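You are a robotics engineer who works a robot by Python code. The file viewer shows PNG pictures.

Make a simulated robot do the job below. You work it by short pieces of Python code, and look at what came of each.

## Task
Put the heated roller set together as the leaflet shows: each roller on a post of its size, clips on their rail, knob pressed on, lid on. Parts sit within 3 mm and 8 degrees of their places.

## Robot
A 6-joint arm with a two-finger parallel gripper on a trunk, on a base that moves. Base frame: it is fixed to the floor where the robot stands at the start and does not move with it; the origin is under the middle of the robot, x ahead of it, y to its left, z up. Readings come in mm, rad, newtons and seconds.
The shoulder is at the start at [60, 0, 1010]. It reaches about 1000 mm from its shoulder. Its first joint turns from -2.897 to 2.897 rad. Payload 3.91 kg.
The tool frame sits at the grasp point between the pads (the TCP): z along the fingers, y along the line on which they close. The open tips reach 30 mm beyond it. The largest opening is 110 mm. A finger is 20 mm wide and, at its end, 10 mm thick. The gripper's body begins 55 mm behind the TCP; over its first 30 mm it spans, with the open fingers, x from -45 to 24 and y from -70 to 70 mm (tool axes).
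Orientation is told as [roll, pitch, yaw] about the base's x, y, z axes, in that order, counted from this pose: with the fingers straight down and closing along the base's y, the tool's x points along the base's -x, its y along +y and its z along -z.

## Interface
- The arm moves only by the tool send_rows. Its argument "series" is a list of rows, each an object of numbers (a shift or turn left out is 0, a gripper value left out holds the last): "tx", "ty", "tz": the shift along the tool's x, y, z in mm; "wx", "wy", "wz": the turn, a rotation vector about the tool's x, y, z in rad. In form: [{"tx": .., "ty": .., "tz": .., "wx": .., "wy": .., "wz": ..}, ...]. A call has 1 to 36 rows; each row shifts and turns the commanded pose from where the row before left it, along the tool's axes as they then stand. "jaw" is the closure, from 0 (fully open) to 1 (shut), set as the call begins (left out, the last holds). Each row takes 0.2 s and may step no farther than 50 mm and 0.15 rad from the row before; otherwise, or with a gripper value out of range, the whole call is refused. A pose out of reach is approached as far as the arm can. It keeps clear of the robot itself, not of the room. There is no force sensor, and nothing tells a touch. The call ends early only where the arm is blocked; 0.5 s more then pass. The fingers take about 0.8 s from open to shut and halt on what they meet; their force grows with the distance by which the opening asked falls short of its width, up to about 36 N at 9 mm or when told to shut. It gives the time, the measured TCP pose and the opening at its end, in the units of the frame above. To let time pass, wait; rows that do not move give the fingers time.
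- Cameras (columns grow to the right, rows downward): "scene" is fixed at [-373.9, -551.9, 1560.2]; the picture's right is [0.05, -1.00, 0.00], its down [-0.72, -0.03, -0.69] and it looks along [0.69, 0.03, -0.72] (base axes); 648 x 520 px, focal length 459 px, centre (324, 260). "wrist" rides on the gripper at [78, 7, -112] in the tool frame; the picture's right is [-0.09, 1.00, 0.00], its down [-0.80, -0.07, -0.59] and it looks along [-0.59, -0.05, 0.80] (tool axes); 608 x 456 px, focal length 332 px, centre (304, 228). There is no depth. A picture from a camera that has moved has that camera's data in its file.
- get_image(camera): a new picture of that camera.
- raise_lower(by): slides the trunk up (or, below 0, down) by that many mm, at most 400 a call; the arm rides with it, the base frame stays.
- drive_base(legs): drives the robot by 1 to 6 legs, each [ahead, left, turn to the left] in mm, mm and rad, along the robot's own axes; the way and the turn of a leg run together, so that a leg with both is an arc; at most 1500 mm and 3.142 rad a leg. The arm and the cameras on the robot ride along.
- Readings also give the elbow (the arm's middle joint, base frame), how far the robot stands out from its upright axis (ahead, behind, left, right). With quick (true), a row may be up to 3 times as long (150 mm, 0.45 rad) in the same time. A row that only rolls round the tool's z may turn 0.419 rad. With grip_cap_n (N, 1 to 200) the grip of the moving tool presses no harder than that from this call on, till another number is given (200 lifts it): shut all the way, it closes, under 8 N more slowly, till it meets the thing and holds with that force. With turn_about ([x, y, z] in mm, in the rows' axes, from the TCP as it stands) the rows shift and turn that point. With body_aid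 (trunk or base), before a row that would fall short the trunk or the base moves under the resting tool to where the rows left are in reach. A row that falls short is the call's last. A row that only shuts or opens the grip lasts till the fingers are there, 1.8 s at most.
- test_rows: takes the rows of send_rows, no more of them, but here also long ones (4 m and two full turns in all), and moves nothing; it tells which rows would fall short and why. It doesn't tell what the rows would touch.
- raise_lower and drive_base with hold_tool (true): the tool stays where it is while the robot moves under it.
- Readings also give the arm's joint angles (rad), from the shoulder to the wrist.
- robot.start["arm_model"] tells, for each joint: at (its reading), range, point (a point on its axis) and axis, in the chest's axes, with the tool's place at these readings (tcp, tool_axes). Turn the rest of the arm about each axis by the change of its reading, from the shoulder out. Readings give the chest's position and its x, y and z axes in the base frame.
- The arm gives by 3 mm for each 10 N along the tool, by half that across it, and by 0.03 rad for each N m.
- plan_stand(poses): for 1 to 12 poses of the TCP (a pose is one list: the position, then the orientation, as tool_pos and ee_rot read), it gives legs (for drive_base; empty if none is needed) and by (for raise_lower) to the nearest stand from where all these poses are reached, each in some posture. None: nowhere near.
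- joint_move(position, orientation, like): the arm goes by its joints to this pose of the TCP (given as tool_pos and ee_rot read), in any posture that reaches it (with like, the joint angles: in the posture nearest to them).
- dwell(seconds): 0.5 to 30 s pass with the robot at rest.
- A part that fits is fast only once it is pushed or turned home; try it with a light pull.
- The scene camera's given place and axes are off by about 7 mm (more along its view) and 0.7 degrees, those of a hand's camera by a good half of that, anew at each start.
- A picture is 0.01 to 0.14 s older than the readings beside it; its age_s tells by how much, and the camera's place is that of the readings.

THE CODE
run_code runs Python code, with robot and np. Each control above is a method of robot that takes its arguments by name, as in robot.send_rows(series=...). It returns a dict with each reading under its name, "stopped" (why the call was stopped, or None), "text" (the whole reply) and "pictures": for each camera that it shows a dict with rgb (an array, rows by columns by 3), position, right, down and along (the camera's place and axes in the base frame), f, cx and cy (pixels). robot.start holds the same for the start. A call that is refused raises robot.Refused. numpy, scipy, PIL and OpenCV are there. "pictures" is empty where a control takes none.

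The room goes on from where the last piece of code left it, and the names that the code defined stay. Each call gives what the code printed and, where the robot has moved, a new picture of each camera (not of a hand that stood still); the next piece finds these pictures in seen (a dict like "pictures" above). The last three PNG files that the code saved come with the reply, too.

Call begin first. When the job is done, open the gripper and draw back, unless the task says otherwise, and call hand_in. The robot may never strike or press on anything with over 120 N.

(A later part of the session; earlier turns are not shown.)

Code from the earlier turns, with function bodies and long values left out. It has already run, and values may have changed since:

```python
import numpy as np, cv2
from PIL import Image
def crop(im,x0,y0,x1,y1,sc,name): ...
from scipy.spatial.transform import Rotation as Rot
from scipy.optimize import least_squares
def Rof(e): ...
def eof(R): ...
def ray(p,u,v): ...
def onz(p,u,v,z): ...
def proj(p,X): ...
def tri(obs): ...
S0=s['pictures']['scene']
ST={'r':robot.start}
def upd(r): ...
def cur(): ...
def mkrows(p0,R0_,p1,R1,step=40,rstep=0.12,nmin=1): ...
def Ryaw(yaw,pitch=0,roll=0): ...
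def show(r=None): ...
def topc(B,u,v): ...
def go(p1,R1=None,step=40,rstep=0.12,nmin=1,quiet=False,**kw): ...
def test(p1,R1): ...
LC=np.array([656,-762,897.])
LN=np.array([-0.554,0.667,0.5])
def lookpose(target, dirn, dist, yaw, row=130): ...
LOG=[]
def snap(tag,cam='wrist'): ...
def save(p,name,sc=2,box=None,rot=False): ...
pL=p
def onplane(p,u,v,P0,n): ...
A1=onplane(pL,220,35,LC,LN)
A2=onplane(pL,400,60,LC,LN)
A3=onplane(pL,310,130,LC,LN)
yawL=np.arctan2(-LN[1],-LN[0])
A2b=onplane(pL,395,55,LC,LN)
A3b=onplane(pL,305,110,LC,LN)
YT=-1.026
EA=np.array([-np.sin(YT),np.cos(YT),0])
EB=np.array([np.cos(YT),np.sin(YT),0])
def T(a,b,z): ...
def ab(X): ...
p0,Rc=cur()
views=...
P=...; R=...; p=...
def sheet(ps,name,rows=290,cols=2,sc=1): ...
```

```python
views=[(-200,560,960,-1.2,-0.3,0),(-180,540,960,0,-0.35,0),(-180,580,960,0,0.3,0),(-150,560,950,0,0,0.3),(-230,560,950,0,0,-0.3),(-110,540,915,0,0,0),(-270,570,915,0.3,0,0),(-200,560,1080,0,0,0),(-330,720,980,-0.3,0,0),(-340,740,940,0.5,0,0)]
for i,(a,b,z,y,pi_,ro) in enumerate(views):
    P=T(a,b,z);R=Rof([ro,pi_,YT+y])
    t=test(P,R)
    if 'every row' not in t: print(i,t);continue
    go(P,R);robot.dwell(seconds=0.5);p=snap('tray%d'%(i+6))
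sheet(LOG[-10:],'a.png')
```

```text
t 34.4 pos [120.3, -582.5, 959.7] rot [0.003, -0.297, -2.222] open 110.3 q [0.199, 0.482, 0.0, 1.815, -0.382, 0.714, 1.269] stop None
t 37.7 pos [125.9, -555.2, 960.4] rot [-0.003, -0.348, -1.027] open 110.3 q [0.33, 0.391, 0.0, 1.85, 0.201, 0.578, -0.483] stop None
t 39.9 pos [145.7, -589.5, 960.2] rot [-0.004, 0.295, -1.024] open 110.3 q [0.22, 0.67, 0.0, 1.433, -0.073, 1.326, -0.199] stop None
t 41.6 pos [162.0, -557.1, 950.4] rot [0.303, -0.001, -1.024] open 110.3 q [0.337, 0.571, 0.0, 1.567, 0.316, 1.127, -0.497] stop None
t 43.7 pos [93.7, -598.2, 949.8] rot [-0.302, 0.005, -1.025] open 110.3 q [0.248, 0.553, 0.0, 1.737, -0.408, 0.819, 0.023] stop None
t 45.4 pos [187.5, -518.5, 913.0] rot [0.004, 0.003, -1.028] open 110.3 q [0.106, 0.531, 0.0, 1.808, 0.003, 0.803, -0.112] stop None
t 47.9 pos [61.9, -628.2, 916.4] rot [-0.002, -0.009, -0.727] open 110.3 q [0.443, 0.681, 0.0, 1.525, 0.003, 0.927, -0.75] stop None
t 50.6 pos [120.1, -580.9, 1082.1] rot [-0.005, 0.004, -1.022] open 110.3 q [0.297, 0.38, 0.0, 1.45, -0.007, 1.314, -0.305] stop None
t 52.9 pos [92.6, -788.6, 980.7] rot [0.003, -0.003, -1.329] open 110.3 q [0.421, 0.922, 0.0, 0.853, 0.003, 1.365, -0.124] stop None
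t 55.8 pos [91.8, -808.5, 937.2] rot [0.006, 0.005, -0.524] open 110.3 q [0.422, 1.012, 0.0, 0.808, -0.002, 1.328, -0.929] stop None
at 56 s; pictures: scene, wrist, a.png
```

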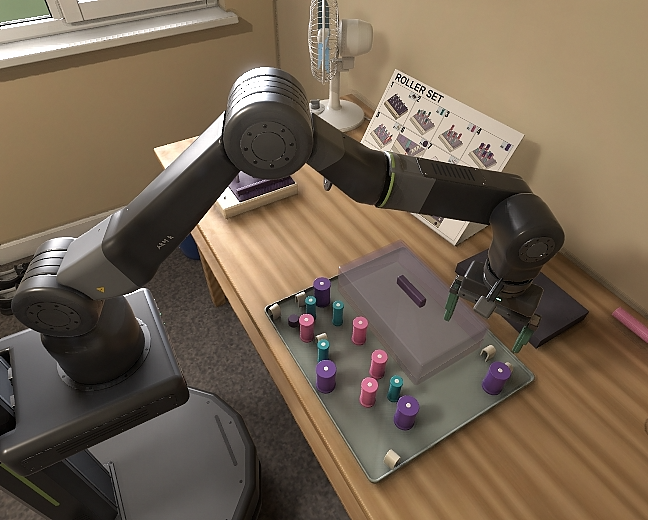

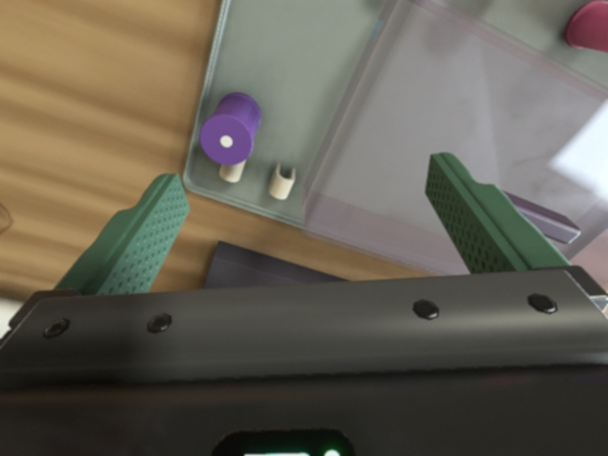

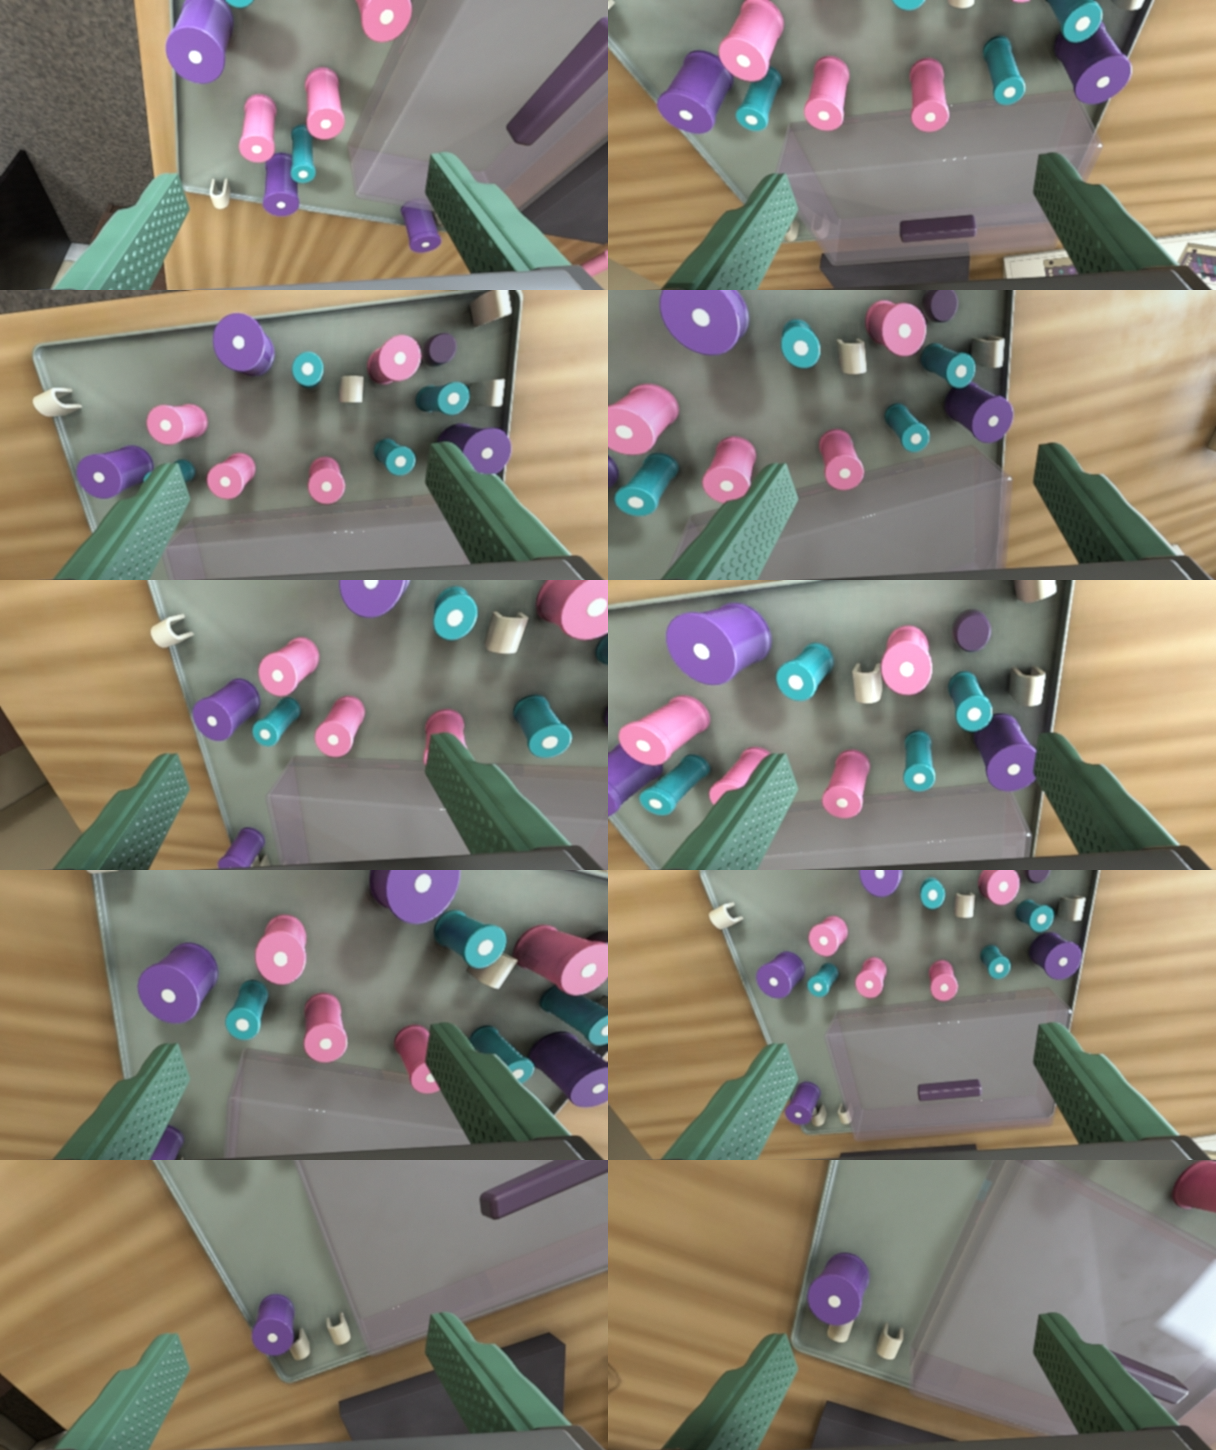

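```python
from scipy import ndimage as ndi
def dots(p,maxrow=270):
    im=p['rgb'].astype(float)
    mn=im.min(2);mx=im.max(2);sat=(mx-mn)/(mx+1)
    m=(sat<0.14)&(mn>150)
    lab,n=ndi.label(m);out=[]
    for i,sl in enumerate(ndi.find_objects(lab)):
        mm=lab==i+1;A=mm.sum()
        if A<6 or A>600: continue
        ys,xs=np.nonzero(mm)
        if ys.max()>maxrow or ys.min()<3 or xs.min()<3 or xs.max()>im.shape[1]-4: continue
        ring=ndi.binary_dilation(mm,iterations=4)&~ndi.binary_dilation(mm,iterations=2)
        if np.percentile(sat[ring],8)<0.2: continue
        bg=np.median(im[ring],0);fg=np.median(im[mm],0)
        reg=ndi.binary_dilation(mm,iterations=3)
        w=np.clip(((im-bg)@(fg-bg))/((fg-bg)@(fg-bg)),0,1)*reg
        w=np.where(w>0.2,w,0)
        Y,X=np.mgrid[:im.shape[0],:im.shape[1]]
        out.append(((w*X).sum()/w.sum()+0.5,(w*Y).sum()/w.sum()+0.5,w.sum()))
    return np.array(out)
sc_uv=dict(V1=(288,213),T1=(243,281),T2=(352,299),P1=(226,358),P2=(441,370),T3=(292,457),V2=(304,553),P3=(518,505),P4=(479,618),T4=(587,604),V3=(633,701),V4=(1000,561))
names=list(sc_uv)
X0=np.array([onz(S0,250+u/4,230+v/4,826) for u,v in sc_uv.values()])
print(ab(X0))
TV=[p for p in LOG if p['tag'].startswith('tray')]
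obs=[]
for j,p in enumerate(TV):
    d=dots(p);pr=proj(p,X0)
    for u,v,A in d:
        e=np.hypot(*(pr-[u,v]).T);k=e.argmin()
        if e[k]<25: obs.append((j,k,u,v))
print(len(obs))
obs=np.array(obs)
def camof(tp,tR,c):
    Rc_=tR@CR0@Rot.from_rotvec(c[3:6]).as_matrix()
    return tp+tR@(CT0+c[:3]),Rc_
CT0=np.mean([p['tR'].T@(p['position']-p['tp']) for p in TV],0)
CR0=Rot.from_matrix([p['tR'].T@np.stack([p['right'],p['down'],p['along']],1) for p in TV]).mean().as_matrix()
print(CT0,CR0,np.std([p['tR'].T@(p['position']-p['tp']) for p in TV],0))
def pj(o,Rc_,X,c):
    q=(X-o)@Rc_;x=q[...,:2]/q[...,2:]
    r2=(x**2).sum(-1,keepdims=True)
    return x*(1+c[7]*r2)*(332.4+c[6])+np.array([304,228])+c[8:10]
def BA(TV,obs,X0,sp=1.0,sr=0.002,intr=(1e-3,1e-5,1e-3,1e-3),c0=None):
    nv=len(TV);nx=len(X0)
    def res(x):
        c=x[:10];X=x[10:10+3*nx].reshape(-1,3);dp=x[10+3*nx:].reshape(-1,6);out=[]
        for j,p in enumerate(TV):
            o=obs[obs[:,0]==j]
            if len(o)==0: continue
            oo,Rc_=camof(p['tp']+dp[j,:3],Rot.from_rotvec(dp[j,3:]).as_matrix()@p['tR'],c)
            out.append(((pj(oo,Rc_,X[o[:,1].astype(int)],c)-o[:,2:4])/0.2).ravel())
        out+= [(dp[:,:3]/sp).ravel(),(dp[:,3:]/sr).ravel(),c[:3]/5,c[3:6]/0.01,c[6:]/np.array(intr),(X-X0).ravel()/100]
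        return np.concatenate(out)
    x0=np.concatenate([np.zeros(10) if c0 is None else c0,X0.ravel(),np.zeros(6*nv)])
    sol=least_squares(res,x0,loss='soft_l1',f_scale=2,x_scale='jac')
    x=sol.x;rr=res(x)[:2*len(obs)]*0.2
    cov=np.linalg.inv(sol.jac.T@sol.jac)
    return x[:10],x[10:10+3*nx].reshape(-1,3),x[10+3*nx:].reshape(-1,6),rr,np.sqrt(np.diag(cov))
np.set_printoptions(precision=3)
for intr in [(1e-3,1e-5,1e-3,1e-3),(5,0.1,3,3)]:
    c,X,dp,rr,sd=BA(TV,obs,X0,intr=intr)
    print('c',c,'\nsd',sd[:10],'rms',rr.std(),np.abs(rr).max());print(ab(X));print('dp sd',dp.std(0))
print(dp*[1,1,1,1000,1000,1000])
```

```text
[[ -43.24  579.52  826.  ]
 [ -72.75  537.41  826.  ]
 [-109.55  580.6   826.  ]
 [-111.91  507.66  826.  ]
 [-168.8   597.02  826.  ]
 [-178.12  508.8   826.  ]
 [-225.74  489.16  826.  ]
 [-250.98  588.01  826.  ]
 [-290.92  541.26  826.  ]
 [-308.    586.93  826.  ]
 [-355.07  577.88  826.  ]
 [-379.25  762.78  826.  ]]
126
[  78.41    7.17 -111.3 ] [[-0.09 -0.8  -0.59]
 [ 1.   -0.07 -0.05]
 [ 0.   -0.59  0.8 ]] [0.78 1.08 0.83]
c [-4.282 -0.09   4.392  0.001 -0.001 -0.006  0.     0.     0.    -0.   ] 
sd [0.614 0.56  1.587 0.002 0.002 0.002 0.001 0.    0.001 0.001] rms 0.04813654391529718 0.22644371507630012
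[[ -40.54   589.353  815.551]
 [ -69.422  546.529  815.584]
 [-107.745  590.97   815.606]
 [-109.578  515.84   815.587]
 [-167.622  607.614  815.284]
 [-176.835  517.567  815.389]
 [-225.375  496.15   815.391]
 [-251.301  597.796  815.241]
 [-291.572  549.368  815.288]
 [-309.313  596.166  815.247]
 [-357.277  586.645  815.216]
 [-383.541  776.499  815.043]]
dp sd [0.45  0.417 0.666 0.    0.    0.001]
c [-4.123 -0.032  4.138  0.001 -0.    -0.006  0.388  0.     0.158  0.158] 
sd [0.8   0.572 1.754 0.003 0.002 0.002 1.121 0.001 0.375 0.805] rms 0.04786505148030853 0.22267494503438456
[[ -40.528  589.383  815.495]
 [ -69.396  546.553  815.52 ]
 [-107.744  590.986  815.565]
 [-109.562  515.854  815.542]
 [-167.626  607.621  815.25 ]
 [-176.829  517.574  815.37 ]
 [-225.366  496.159  815.373]
 [-251.293  597.787  815.229]
 [-291.548  549.372  815.273]
 [-309.281  596.155  815.235]
 [-357.209  586.633  815.218]
 [-383.521  776.419  814.999]]
dp sd [0.449 0.413 0.664 0.    0.    0.001]
[[ 0.266 -0.047 -1.249 -0.309 -0.678 -0.101]
 [ 0.575 -0.076  0.748 -0.017 -1.143 -0.015]
 [ 0.11   0.295  0.953 -0.554  0.49   0.791]
 [-0.337 -0.173 -0.487  0.114  0.056 -2.777]
 [ 0.527 -0.102 -0.762  0.147 -0.004  2.847]
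 [ 0.165 -0.046  0.662 -0.23   0.09   3.24 ]
 [-0.109  0.688  0.191  0.585  0.336 -1.242]
 [ 0.158 -1.114  0.257 -0.128 -0.464 -0.925]
 [ 0.687  0.611 -0.716 -0.305  0.481 -0.578]
 [-0.27  -0.049 -0.331  0.971  0.185  0.025]
 [-0.362  0.184 -0.361  0.347  0.015 -1.464]
 [-0.69  -0.335  1.104 -0.264 -0.574 -0.559]
 [-0.525  0.145 -0.681 -0.194  0.473  0.616]
 [ 0.056  0.202  0.391  0.311 -0.035  1.093]
 [-0.806 -0.494  0.28  -0.402  0.52  -0.187]
 [ 0.52   0.231 -0.003  0.113 -0.246  0.093]]
at 56 s; pictures: none, as the robot has not moved
```

```python
r=robot.get_image(camera='wrist');print([k for k in r]);print(r['text'])
for i in range(3):
    r=robot.dwell(seconds=0.5);print(r['tool_pos'],r['ee_rot'],r['joint angles']);p=robot.get_image(camera='wrist')['pictures']['wrist'];print(p['position'],p['along'],p['right'])
for p in TV: print(p['tR'].T@(p['position']-p['tp']), Rot.from_matrix(CR0.T@p['tR'].T@np.stack([p['right'],p['down'],p['along']],1)).as_rotvec()*1000)
```

```text
['stopped', 'text', 'taken', 'pictures']
taken
[91.8, -808.6, 937.1] [0.006, 0.005, -0.524] [0.422, 1.012, 0.0, 0.808, -0.002, 1.328, -0.927]
[  28.3 -763.9 1049.1] [ 0.484 -0.336 -0.808] [0.576 0.818 0.005]
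[91.8, -808.6, 937.2] [0.006, 0.005, -0.524] [0.422, 1.012, 0.0, 0.808, -0.002, 1.328, -0.927]
[  28.3 -763.9 1049.1] [ 0.484 -0.336 -0.808] [0.576 0.818 0.005]
[91.8, -808.6, 937.2] [0.006, 0.005, -0.524] [0.422, 1.012, 0.0, 0.808, -0.002, 1.328, -0.927]
[  28.3 -763.9 1049.1] [ 0.484 -0.336 -0.808] [0.576 0.818 0.005]
[  78.56     7.784 -110.143] [-1.177  0.423  0.633]
[  78.238    6.771 -111.044] [-1.766  0.023  0.352]
[  77.885    6.689 -112.577] [ 0.245 -0.221  0.561]
[  78.61     8.656 -111.009] [-1.691 -1.802  2.324]
[  78.221    8.383 -109.874] [-0.172  2.408 -2.463]
[  79.41     7.343 -111.5  ] [-0.163  3.688 -2.435]
[  80.342    6.531 -111.056] [-0.238 -3.776  0.675]
[  77.784    8.308 -110.897] [0.265 0.013 0.744]
[  77.322    8.752 -111.887] [ 1.721 -0.431  0.777]
[  79.406    5.832 -112.253] [ 1.668 -1.514  1.281]
[  78.77     7.087 -111.46 ] [-0.033 -1.675  0.242]
[  78.822    5.87  -113.141] [-1.528  1.215  0.39 ]
[  78.011    6.593 -110.62 ] [ 0.095  1.229 -1.551]
[  77.826    7.845 -111.13 ] [ 0.966  0.524 -1.426]
[  77.464    4.79  -110.719] [ 1.362  1.298 -0.833]
[  77.854    7.513 -111.469] [ 0.446 -1.402  0.731]
at 58 s; pictures: scene, wrist
```

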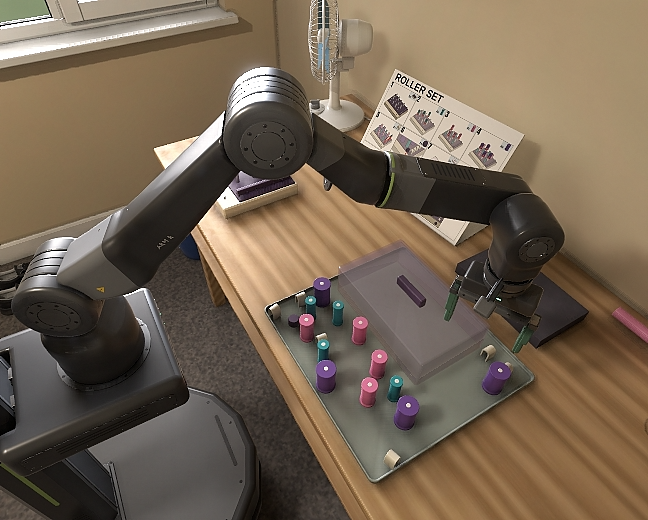

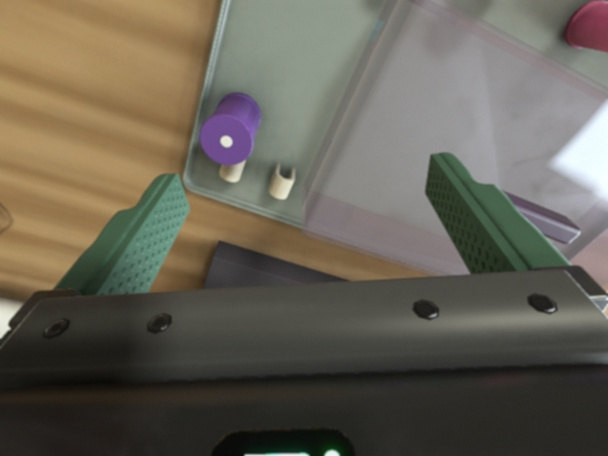

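```python
def campose(p):
    M=np.stack([p['right'],p['down'],p['along']],1);M=Rot.from_matrix(M).as_matrix()
    tR=M@CR0.T; return p['position']-tR@CT0,tR
def meanpose(p,w=0.5):
    a,Ra=campose(p);b,Rb=p['tp'],p['tR']
    R=Rb@Rot.from_rotvec(w*Rot.from_matrix(Rb.T@Ra).as_rotvec()).as_matrix()
    # average at the camera-independent point
    return w*a+(1-w)*b,R
for w in (1,0.5):
    TV2=[dict(zip(('tp','tR'),meanpose(p,w))) for p in TV]
    c,X,dp,rr,sd=BA(TV2,obs,X0,sp=0.6,sr=0.0015)
    print(w,'c',c,'\nsd',sd[:10],'rms',rr.std());print(ab(X)[[0,6,10,11]]);print('dp sd',dp.std(0)*[1,1,1,1000,1000,1000])
    print(dp*[1,1,1,1000,1000,1000])
```

```text
1 c [-4.673 -0.059  6.266  0.002 -0.001 -0.005 -0.     0.     0.    -0.   ] 
sd [0.484 0.419 1.185 0.001 0.001 0.002 0.001 0.    0.001 0.001] rms 0.047605070681305296
[[ -40.361  589.726  813.868]
 [-225.094  496.435  813.499]
 [-357.078  586.854  813.209]
 [-383.621  776.659  812.925]]
dp sd [0.664 0.592 0.513 0.477 0.541 0.719]
[[-0.232 -0.358 -0.228 -0.475 -0.035  0.118]
 [ 0.655  0.559  0.866  0.828 -0.946  0.186]
 [-0.152  0.591 -0.153  0.112  0.249  1.197]
 [ 0.264 -1.425 -0.306 -1.129 -0.287 -0.321]
 [-0.578  0.621  0.589  0.316  0.62  -0.337]
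 [-0.594  0.349  0.322  0.282  0.644 -0.216]
 [ 0.555 -0.938  0.7   -0.307  0.102  1.32 ]
 [-1.277 -0.623  0.325 -0.369  0.484 -1.023]
 [-0.539 -0.021 -0.832 -0.453  0.617  0.514]
 [ 1.509 -0.608 -0.661 -0.084 -0.943  1.065]
 [ 0.646  0.432 -0.563  0.712 -0.767 -0.344]
 [ 0.355  0.113 -0.659  0.146 -0.491 -0.62 ]
 [-0.57   0.657  0.078  0.464  0.285 -1.247]
 [-0.364  0.004  0.596 -0.227  0.417 -0.472]
 [ 0.531 -0.07   0.028 -0.085 -0.512  0.23 ]
 [-0.012  0.168 -0.072  0.154  0.001 -0.023]]
0.5 c [-4.449 -0.118  5.544  0.002 -0.    -0.006 -0.     0.     0.    -0.   ] 
sd [0.456 0.398 1.034 0.001 0.001 0.002 0.001 0.    0.001 0.001] rms 0.04860943267714367
[[ -40.428  589.468  814.466]
 [-225.271  496.273  814.217]
 [-357.154  586.758  814.023]
 [-383.524  776.604  813.732]]
dp sd [0.317 0.361 0.451 0.311 0.408 0.718]
[[-0.013 -0.204 -0.723 -0.233 -0.385  0.044]
 [ 0.608  0.21   0.786  0.415 -1.092  0.049]
 [-0.05   0.446  0.367 -0.19   0.267  0.99 ]
 [-0.024 -0.746 -0.392 -0.647  0.011 -1.462]
 [-0.057  0.272 -0.052  0.281  0.259  1.072]
 [-0.254  0.135  0.44   0.039  0.452  1.175]
 [ 0.237 -0.1    0.432  0.169  0.233 -0.037]
 [-0.586 -0.774  0.286 -0.299  0.013 -0.984]
 [ 0.053  0.237 -0.774 -0.302  0.382 -0.026]
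 [ 0.533 -0.301 -0.504  0.294 -0.461  0.553]
 [ 0.194  0.335 -0.428  0.571 -0.389 -0.855]
 [-0.173 -0.069  0.205 -0.083 -0.378 -0.611]
 [-0.543  0.407 -0.275  0.13   0.449 -0.373]
 [-0.156  0.069  0.431  0.054  0.189  0.267]
 [-0.056 -0.273  0.146 -0.346  0.074  0.003]
 [ 0.295  0.184 -0.024  0.149 -0.224  0.077]]
at 58 s; pictures: none, as the robot has not moved
```

```python
CC=c.copy();XR=dict(zip(names,X))
def cam_from(tp,tR):
    o,M=camof(tp,tR,CC); return dict(position=o,right=M[:,0],down=M[:,1],along=M[:,2],f=332.4,cx=304.,cy=228.)
def cal(p):
    tp,tR=meanpose(p); q=cam_from(tp,tR); q.update(rgb=p['rgb'],tp=tp,tR=tR,tag=p['tag'],raw=p); return q
CMD={}
def sync():
    q=look('sync'); CMD['p'],CMD['R']=q['tp'].copy(),q['tR'].copy()
def look(tag,wait=0.5):
    upd(robot.dwell(seconds=wait)); q=cal(snap(tag)); q['open']=ST['r']['opening']
    if 'p' in CMD:
        q['cp'],q['cR']=CMD['p'].copy(),CMD['R'].copy()
        q['err']=np.r_[ab(q['tp']-CMD['p']),ab(Rot.from_matrix(q['tR']@CMD['R'].T).as_rotvec())*1000]
    Q.append(q); return q
Q=[]
def mv(p1,R1=None,step=40,rstep=0.12,nmin=1,**kw):
    if R1 is None:R1=CMD['R']
    p1=np.array(p1,float)
    rows=mkrows(CMD['p'],CMD['R'],p1,R1,step,rstep,nmin)
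    for i in range(0,len(rows),36):
        r=upd(robot.send_rows(series=rows[i:i+36],**kw))
        if r['stopped']:
            print('STOPPED',r['text']);CMD['p'],CMD['R']=cur();raise RuntimeError('stopped')
    CMD['p'],CMD['R']=p1.copy(),R1.copy()
    return r
sync()
mv(T(-200,600,1000),Rof([0,0,YT]))
views=[(400,560,990,0,0,0),(400,560,930,0,0,0),(400,570,950,0.8,0,0),(420,570,950,1.57,0,0),(420,560,950,-0.8,0,0),(420,570,950,-1.57,0,0)]
for i,(a,b,z,y,pi_,ro) in enumerate(views):
    P=T(a,b,z);R=Rof([ro,pi_,YT+y])
    t=test(P,R)
    if 'every row' not in t: print(i,t);continue
    mv(P,R);q=look('base%d'%i);print(q['err'],ST['r']['joint angles'])
sheet(Q[-6:],'a.png')
```

```text
[ 0.417 -0.039 -1.752 -1.772 -7.46   1.835] [-0.894, 0.724, 0.0, 1.199, -0.005, 1.222, 0.89]
[ 1.833  1.744 -1.682 -2.12  -6.599  1.602] [-0.894, 0.799, 0.0, 1.253, -0.005, 1.093, 0.89]
[-0.325  2.256 -1.385  0.245 -4.388 -3.541] [-0.876, 0.785, 0.0, 1.211, -0.002, 1.145, 0.075]
[-0.269  0.245 -0.345  1.291 -3.596 -6.536] [-0.899, 0.812, 0.0, 1.161, -0.002, 1.169, -0.668]
[-0.639  0.145 -0.34  -2.375 -4.047 -0.978] [-0.915, 0.796, 0.0, 1.192, -0.005, 1.154, 1.712]
[ 0.117  1.407 -1.238  0.839 -2.248 -5.205] [-0.899, 0.812, 0.0, 1.161, 0.0, 1.169, 2.47]
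at 78 s; pictures: scene, wrist, a.png
```

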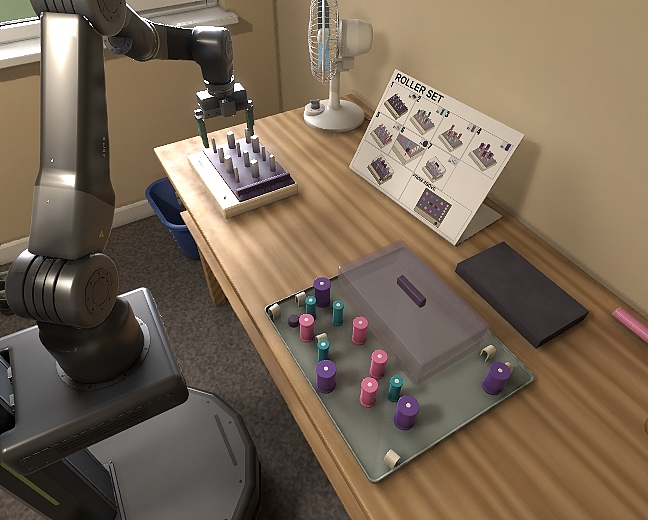

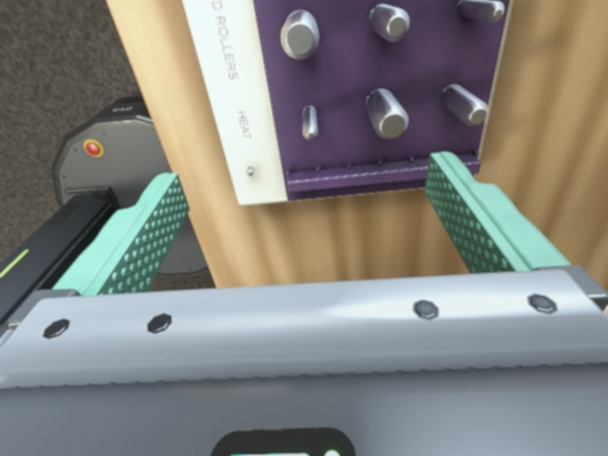

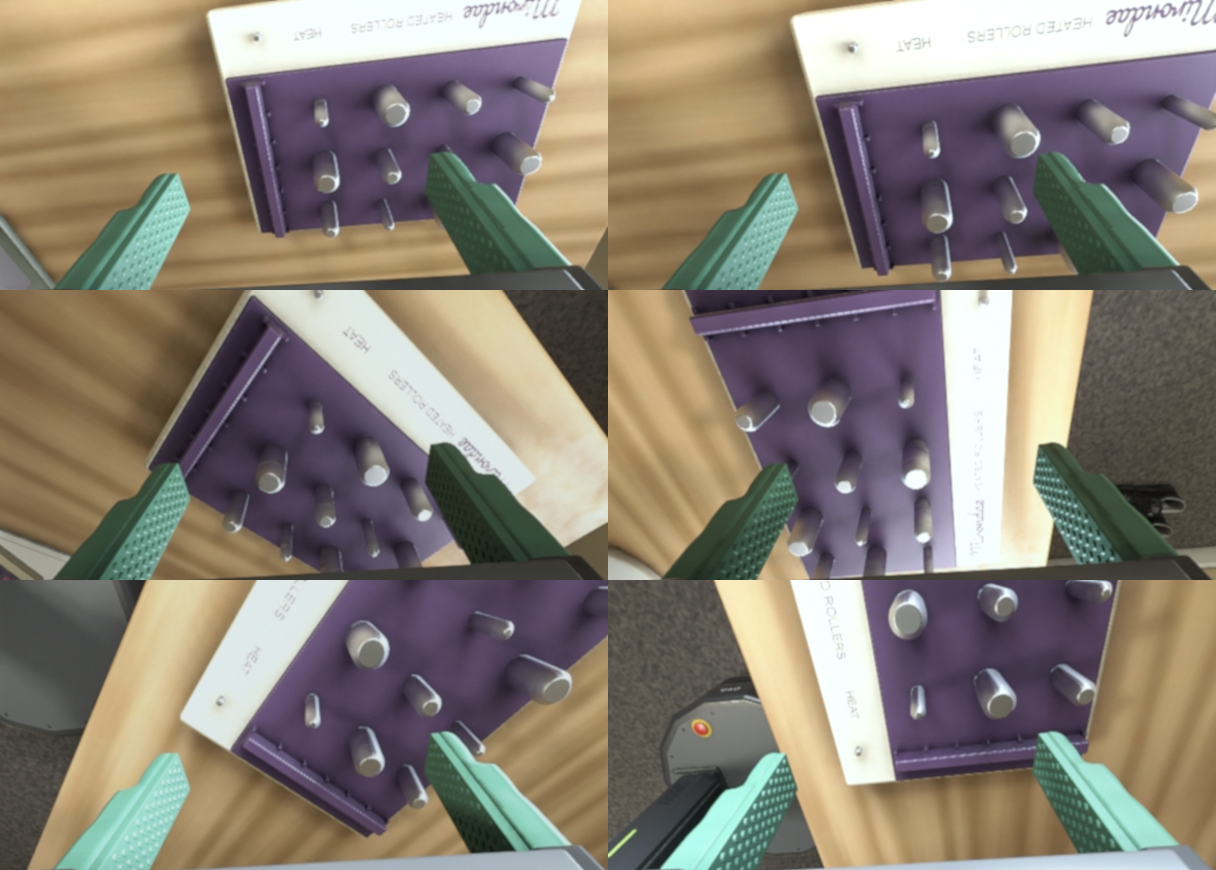

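```python
views=[(500,570,950,-1.57,0,0),(480,560,950,-0.7,0,0),(470,555,940,0,0,0),(520,555,920,0,0,0),(470,600,920,0,0,0),(480,570,930,0.8,0,0),(470,570,930,1.57,0,0),(370,560,900,0,0,0)]
for i,(a,b,z,y,pi_,ro) in enumerate(views):
    P=T(a,b,z);R=Rof([ro,pi_,YT+y])
    t=test(P,R)
    if 'every row' not in t: print(i,t);continue
    mv(P,R);q=look('base%d'%(i+6));print(q['err'],ST['r']['joint angles'])
sheet(Q[-8:],'a.png')
save(Q[-1],'b.png',4,(170,0,460,290))
save(Q[-6],'c.png',3,(100,0,520,290))
```

```text
[ 1.096  0.508 -0.511  0.923 -2.581 -4.444] [-0.977, 0.939, 0.0, 0.913, 0.0, 1.29, 2.548]
[-1.303  0.612 -1.275  0.989 -0.079 -3.824] [-0.972, 0.887, 0.0, 1.018, 0.0, 1.236, 1.67]
[-0.226  0.155 -1.334 -1.875  2.033  0.794] [-0.97, 0.874, 0.0, 1.073, 0.0, 1.19, 0.965]
[-1.999  0.189 -2.25   0.125  0.217 -1.001] [-1.012, 0.979, 0.0, 0.93, 0.0, 1.229, 1.009]
[-1.285 -0.313 -0.621 -2.053  1.128 -0.365] [-0.913, 0.96, 0.0, 0.965, 0.0, 1.213, 0.908]
[-1.43   1.903 -1.127  0.853 -5.14  -5.001] [-0.958, 0.927, 0.0, 1.005, -0.002, 1.215, 0.159]
[ 0.871  1.762 -1.964 -2.649 -1.847 -0.119] [-0.951, 0.911, 0.0, 1.037, -0.003, 1.194, -0.621]
[-0.409 -0.535 -0.141 -0.984 -3.686 -3.869] [-0.859, 0.799, 0.0, 1.356, -0.005, 0.986, 0.86]
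at 95 s; pictures: scene, wrist, a.png, b.png, c.png
```

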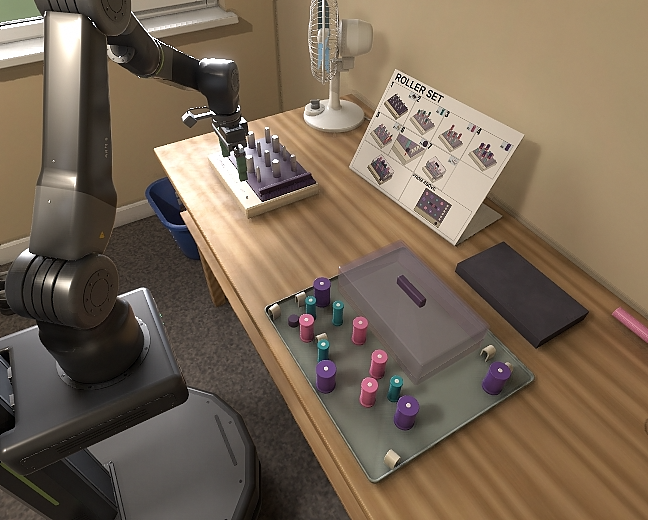

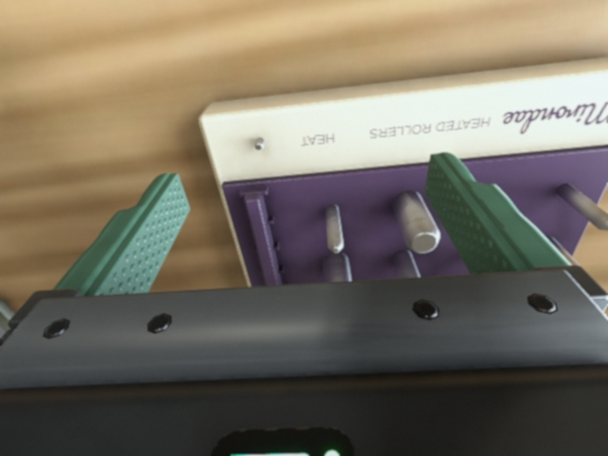

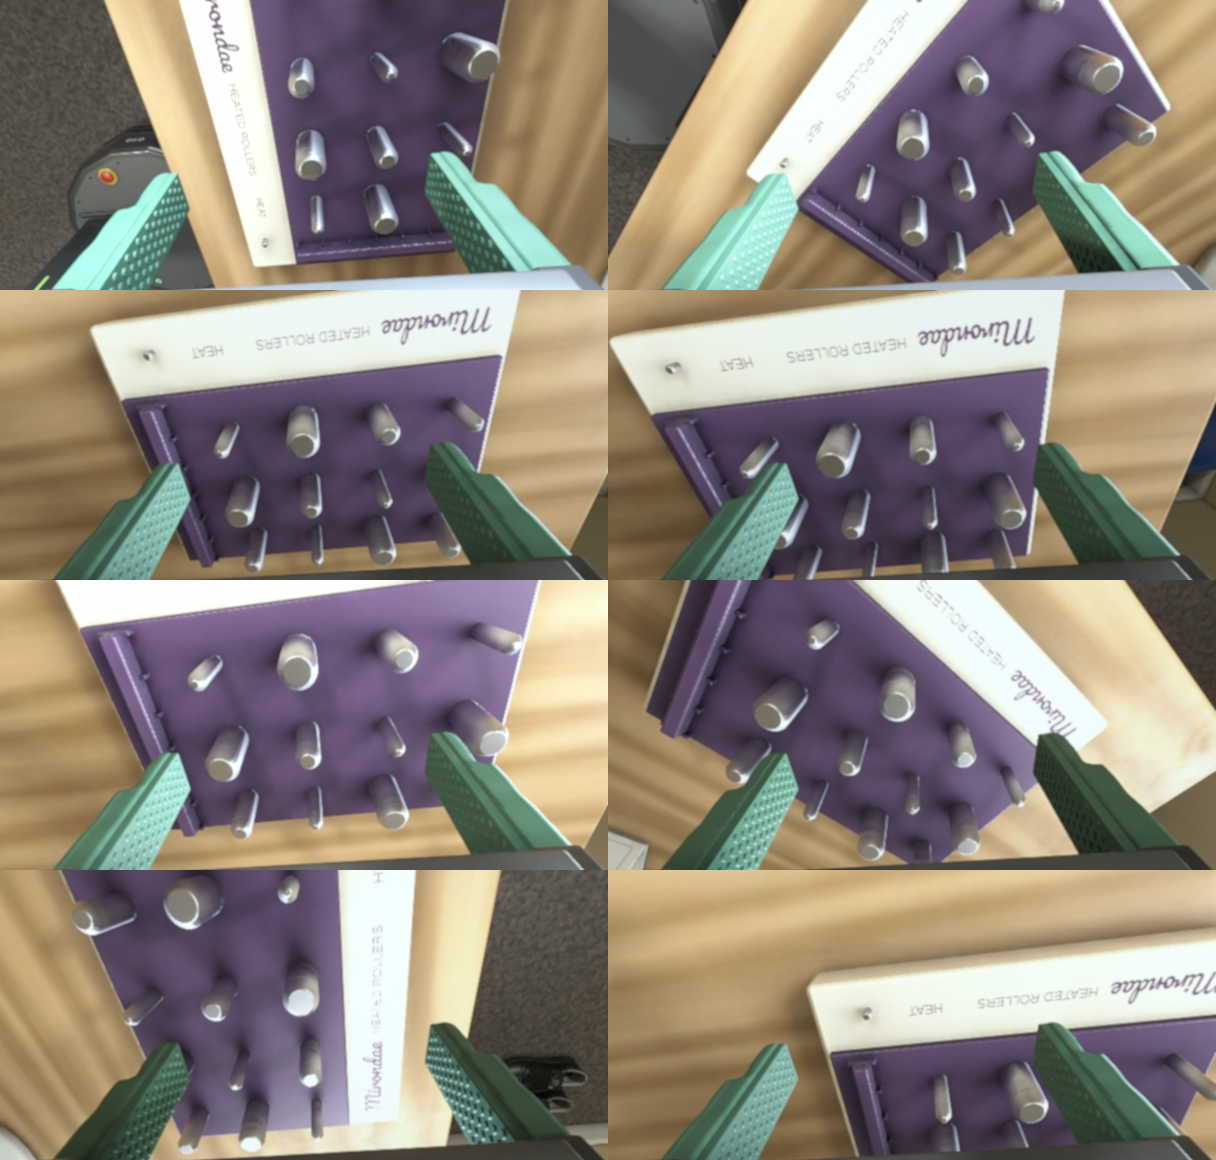

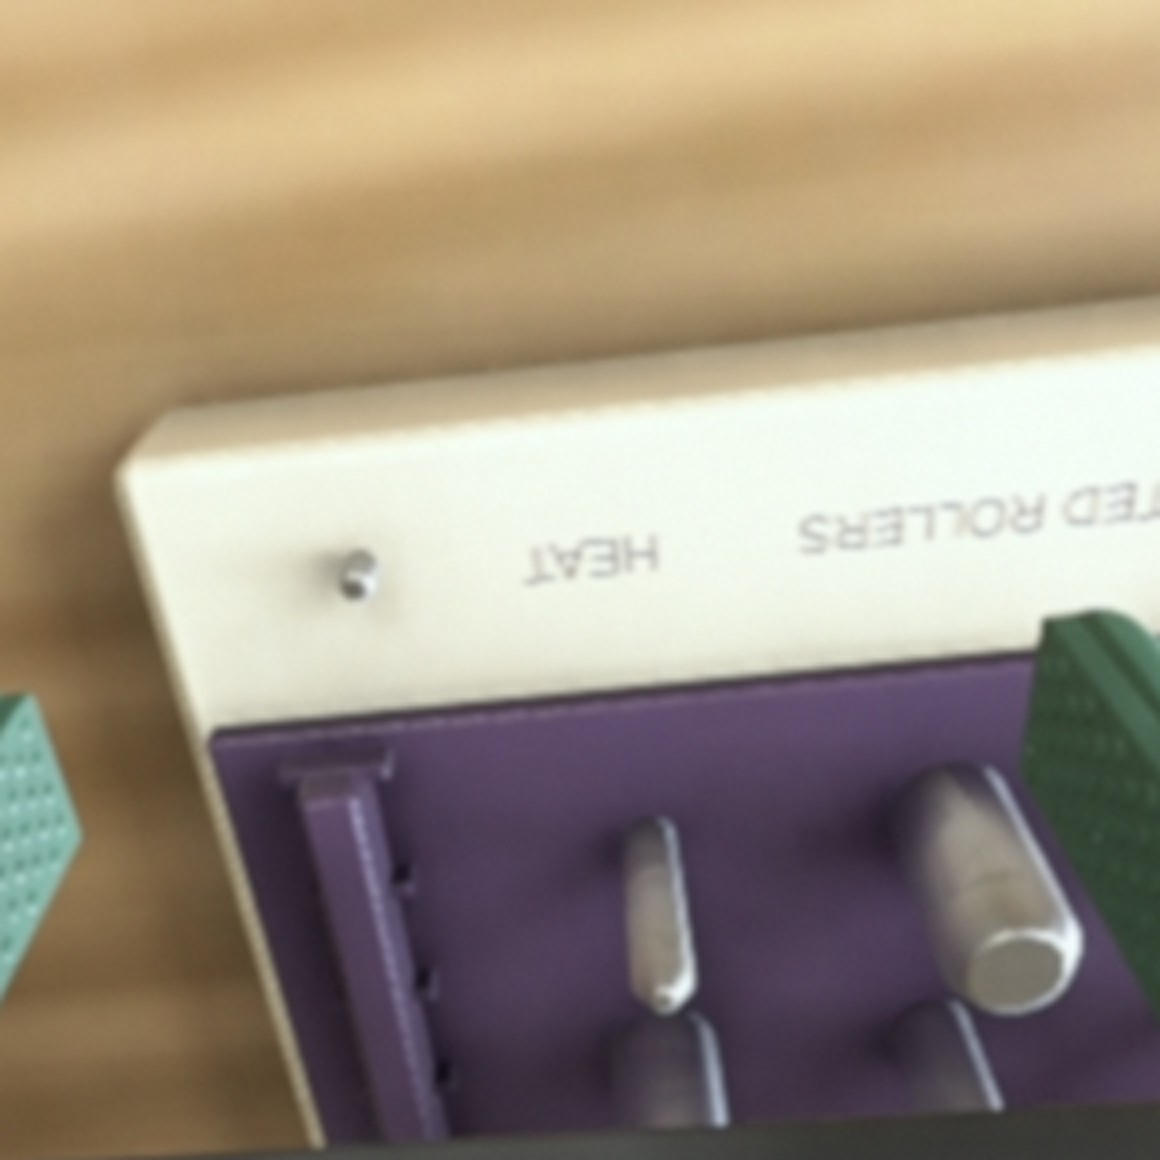

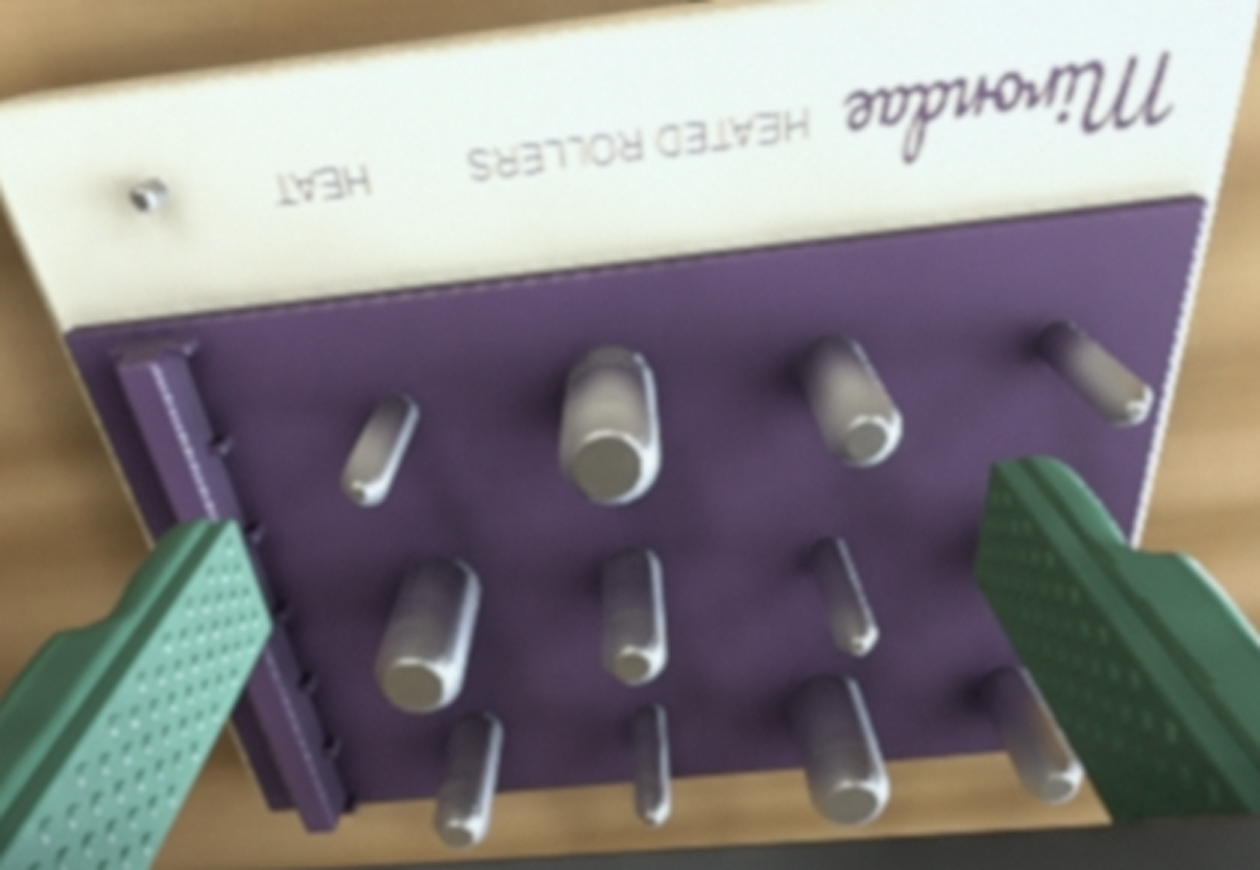

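```python
B={q['tag']:q for q in Q}
print(tri([(B['base8'],302.3,156),(B['base6'],311,169),(B['base10'],298,91)]))
Xp,_=tri([(B['base8'],302.3,156),(B['base6'],311,169),(B['base10'],298,91)]);print(ab(Xp))
Xn=onz(B['base13'],170+1018/4,968/4,Xp[2]);print(ab(Xn))
Xk,e=tri([(B['base8'],100+143/3,198/3),(B['base6'],265,244),(B['base7'],784-608,164)]);print(ab(Xk),e)
print(ab(onz(B['base13'],170+355/4,583/4,Xk[2])))
print(ab(B['base13']['tp']),ab(B['base12']['tp']))
mv(CMD['p']+[0,0,70],step=15)
q=look('up')
```

```text
(array([ 696.718, -247.054,  839.058]), [array([ 0.5, -0.9]), array([-0.3,  0.2]), array([-0.4,  1.4])])
[467.822 572.359 839.058]
[441.238 625.166 839.058]
[364.286 518.292 791.7  ] [array([ 0.3, -0.4]), array([ 0.1, -0. ]), array([-0.1,  0.3])]
[337.462 571.075 791.7  ]
[369.591 559.465 899.859] [470.871 571.762 928.036]
at 97 s; pictures: scene, wrist
```

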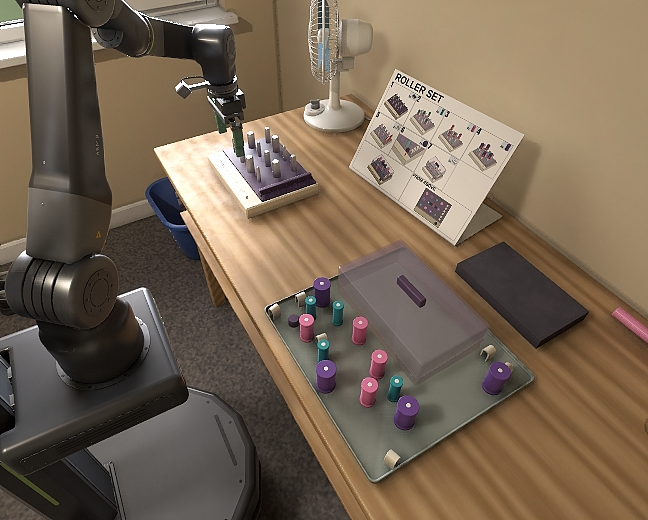

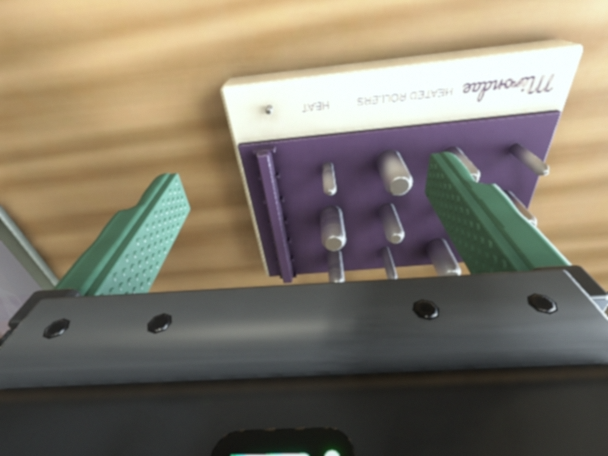

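```python
q=B['base8']
pts=[(360,492),(607,468),(866,437),(1133,407),(412,688),(633,665),(860,643),(457,832),(655,815),(851,802),(1057,788)]
for u,v in pts: print(ab(onz(q,100+u/3,v/3,839)))
for nm,o in dict(deckFR=[(q,100+66/3,335/3),(B['base1'],817-608,97),(B['base6'],297,263),(B['base10'],81,630-580)],
  deckFL=[(q,100+1205/3,200/3),(B['base9'],1048-608,369-290),(B['base12'],350,1124-870)],
  whiteFR=[(q,90,37),(B['base6'],255,266),(B['base4'],181,717-580),(B['base1'],791-608,18)],
  whiteFL=[(B['base12'],399,1119-870),(B['base11'],1106-608,724-580),(B['base2'],533,478-290)]).items():
    X_,e=tri(o);print(nm,ab(X_),e)
def ortho(q,z,a0,a1,b0,b1,res=0.25):
    A,Bb=np.meshgrid(np.arange(a1,a0,-res),np.arange(b1,b0,-res))
    P=A[...,None]*EA+Bb[...,None]*EB+np.array([0,0,z])
    uv=proj(q,P)-0.5
    return cv2.remap(q['rgb'],uv[...,0].astype('f'),uv[...,1].astype('f'),cv2.INTER_CUBIC)
ims=[ortho(B[t],839,330,600,490,710,0.45) for t in ('base8','base10','base6','base12')]
Image.fromarray(np.vstack([np.hstack(ims[:2]),np.hstack(ims[2:])])).save('a.png')
```

```text
[411.777 574.15  839.   ]
[467.458 572.964 839.   ]
[523.902 570.416 839.   ]
[579.888 568.331 839.   ]
[412.34  629.173 839.   ]
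[469.415 626.598 839.   ]
[526.059 624.534 839.   ]
[414.819 681.189 839.   ]
[471.951 679.108 839.   ]
[526.997 678.576 839.   ]
[583.541 677.901 839.   ]
deckFR [333.514 547.625 790.485] [array([ 1. , -0.3]), array([-1.4,  1. ]), array([-0.3,  0.6]), array([ 1.7, -0.5])]
deckFL [609.086 539.313 790.721] [array([-0.7, -0.2]), array([0.8, 0.7]), array([ 0.3, -0.1])]
whiteFR [327.732 499.387 783.026] [array([1.1, 0.9]), array([-0.8, -0.5]), array([-0.2,  1. ]), array([-0.5, -0.1])]
whiteFL [608.676 492.986 786.748] [array([-0.8, -1. ]), array([ 0.1, -0.7]), array([1.4, 1. ])]
at 97 s; pictures: a.png
```

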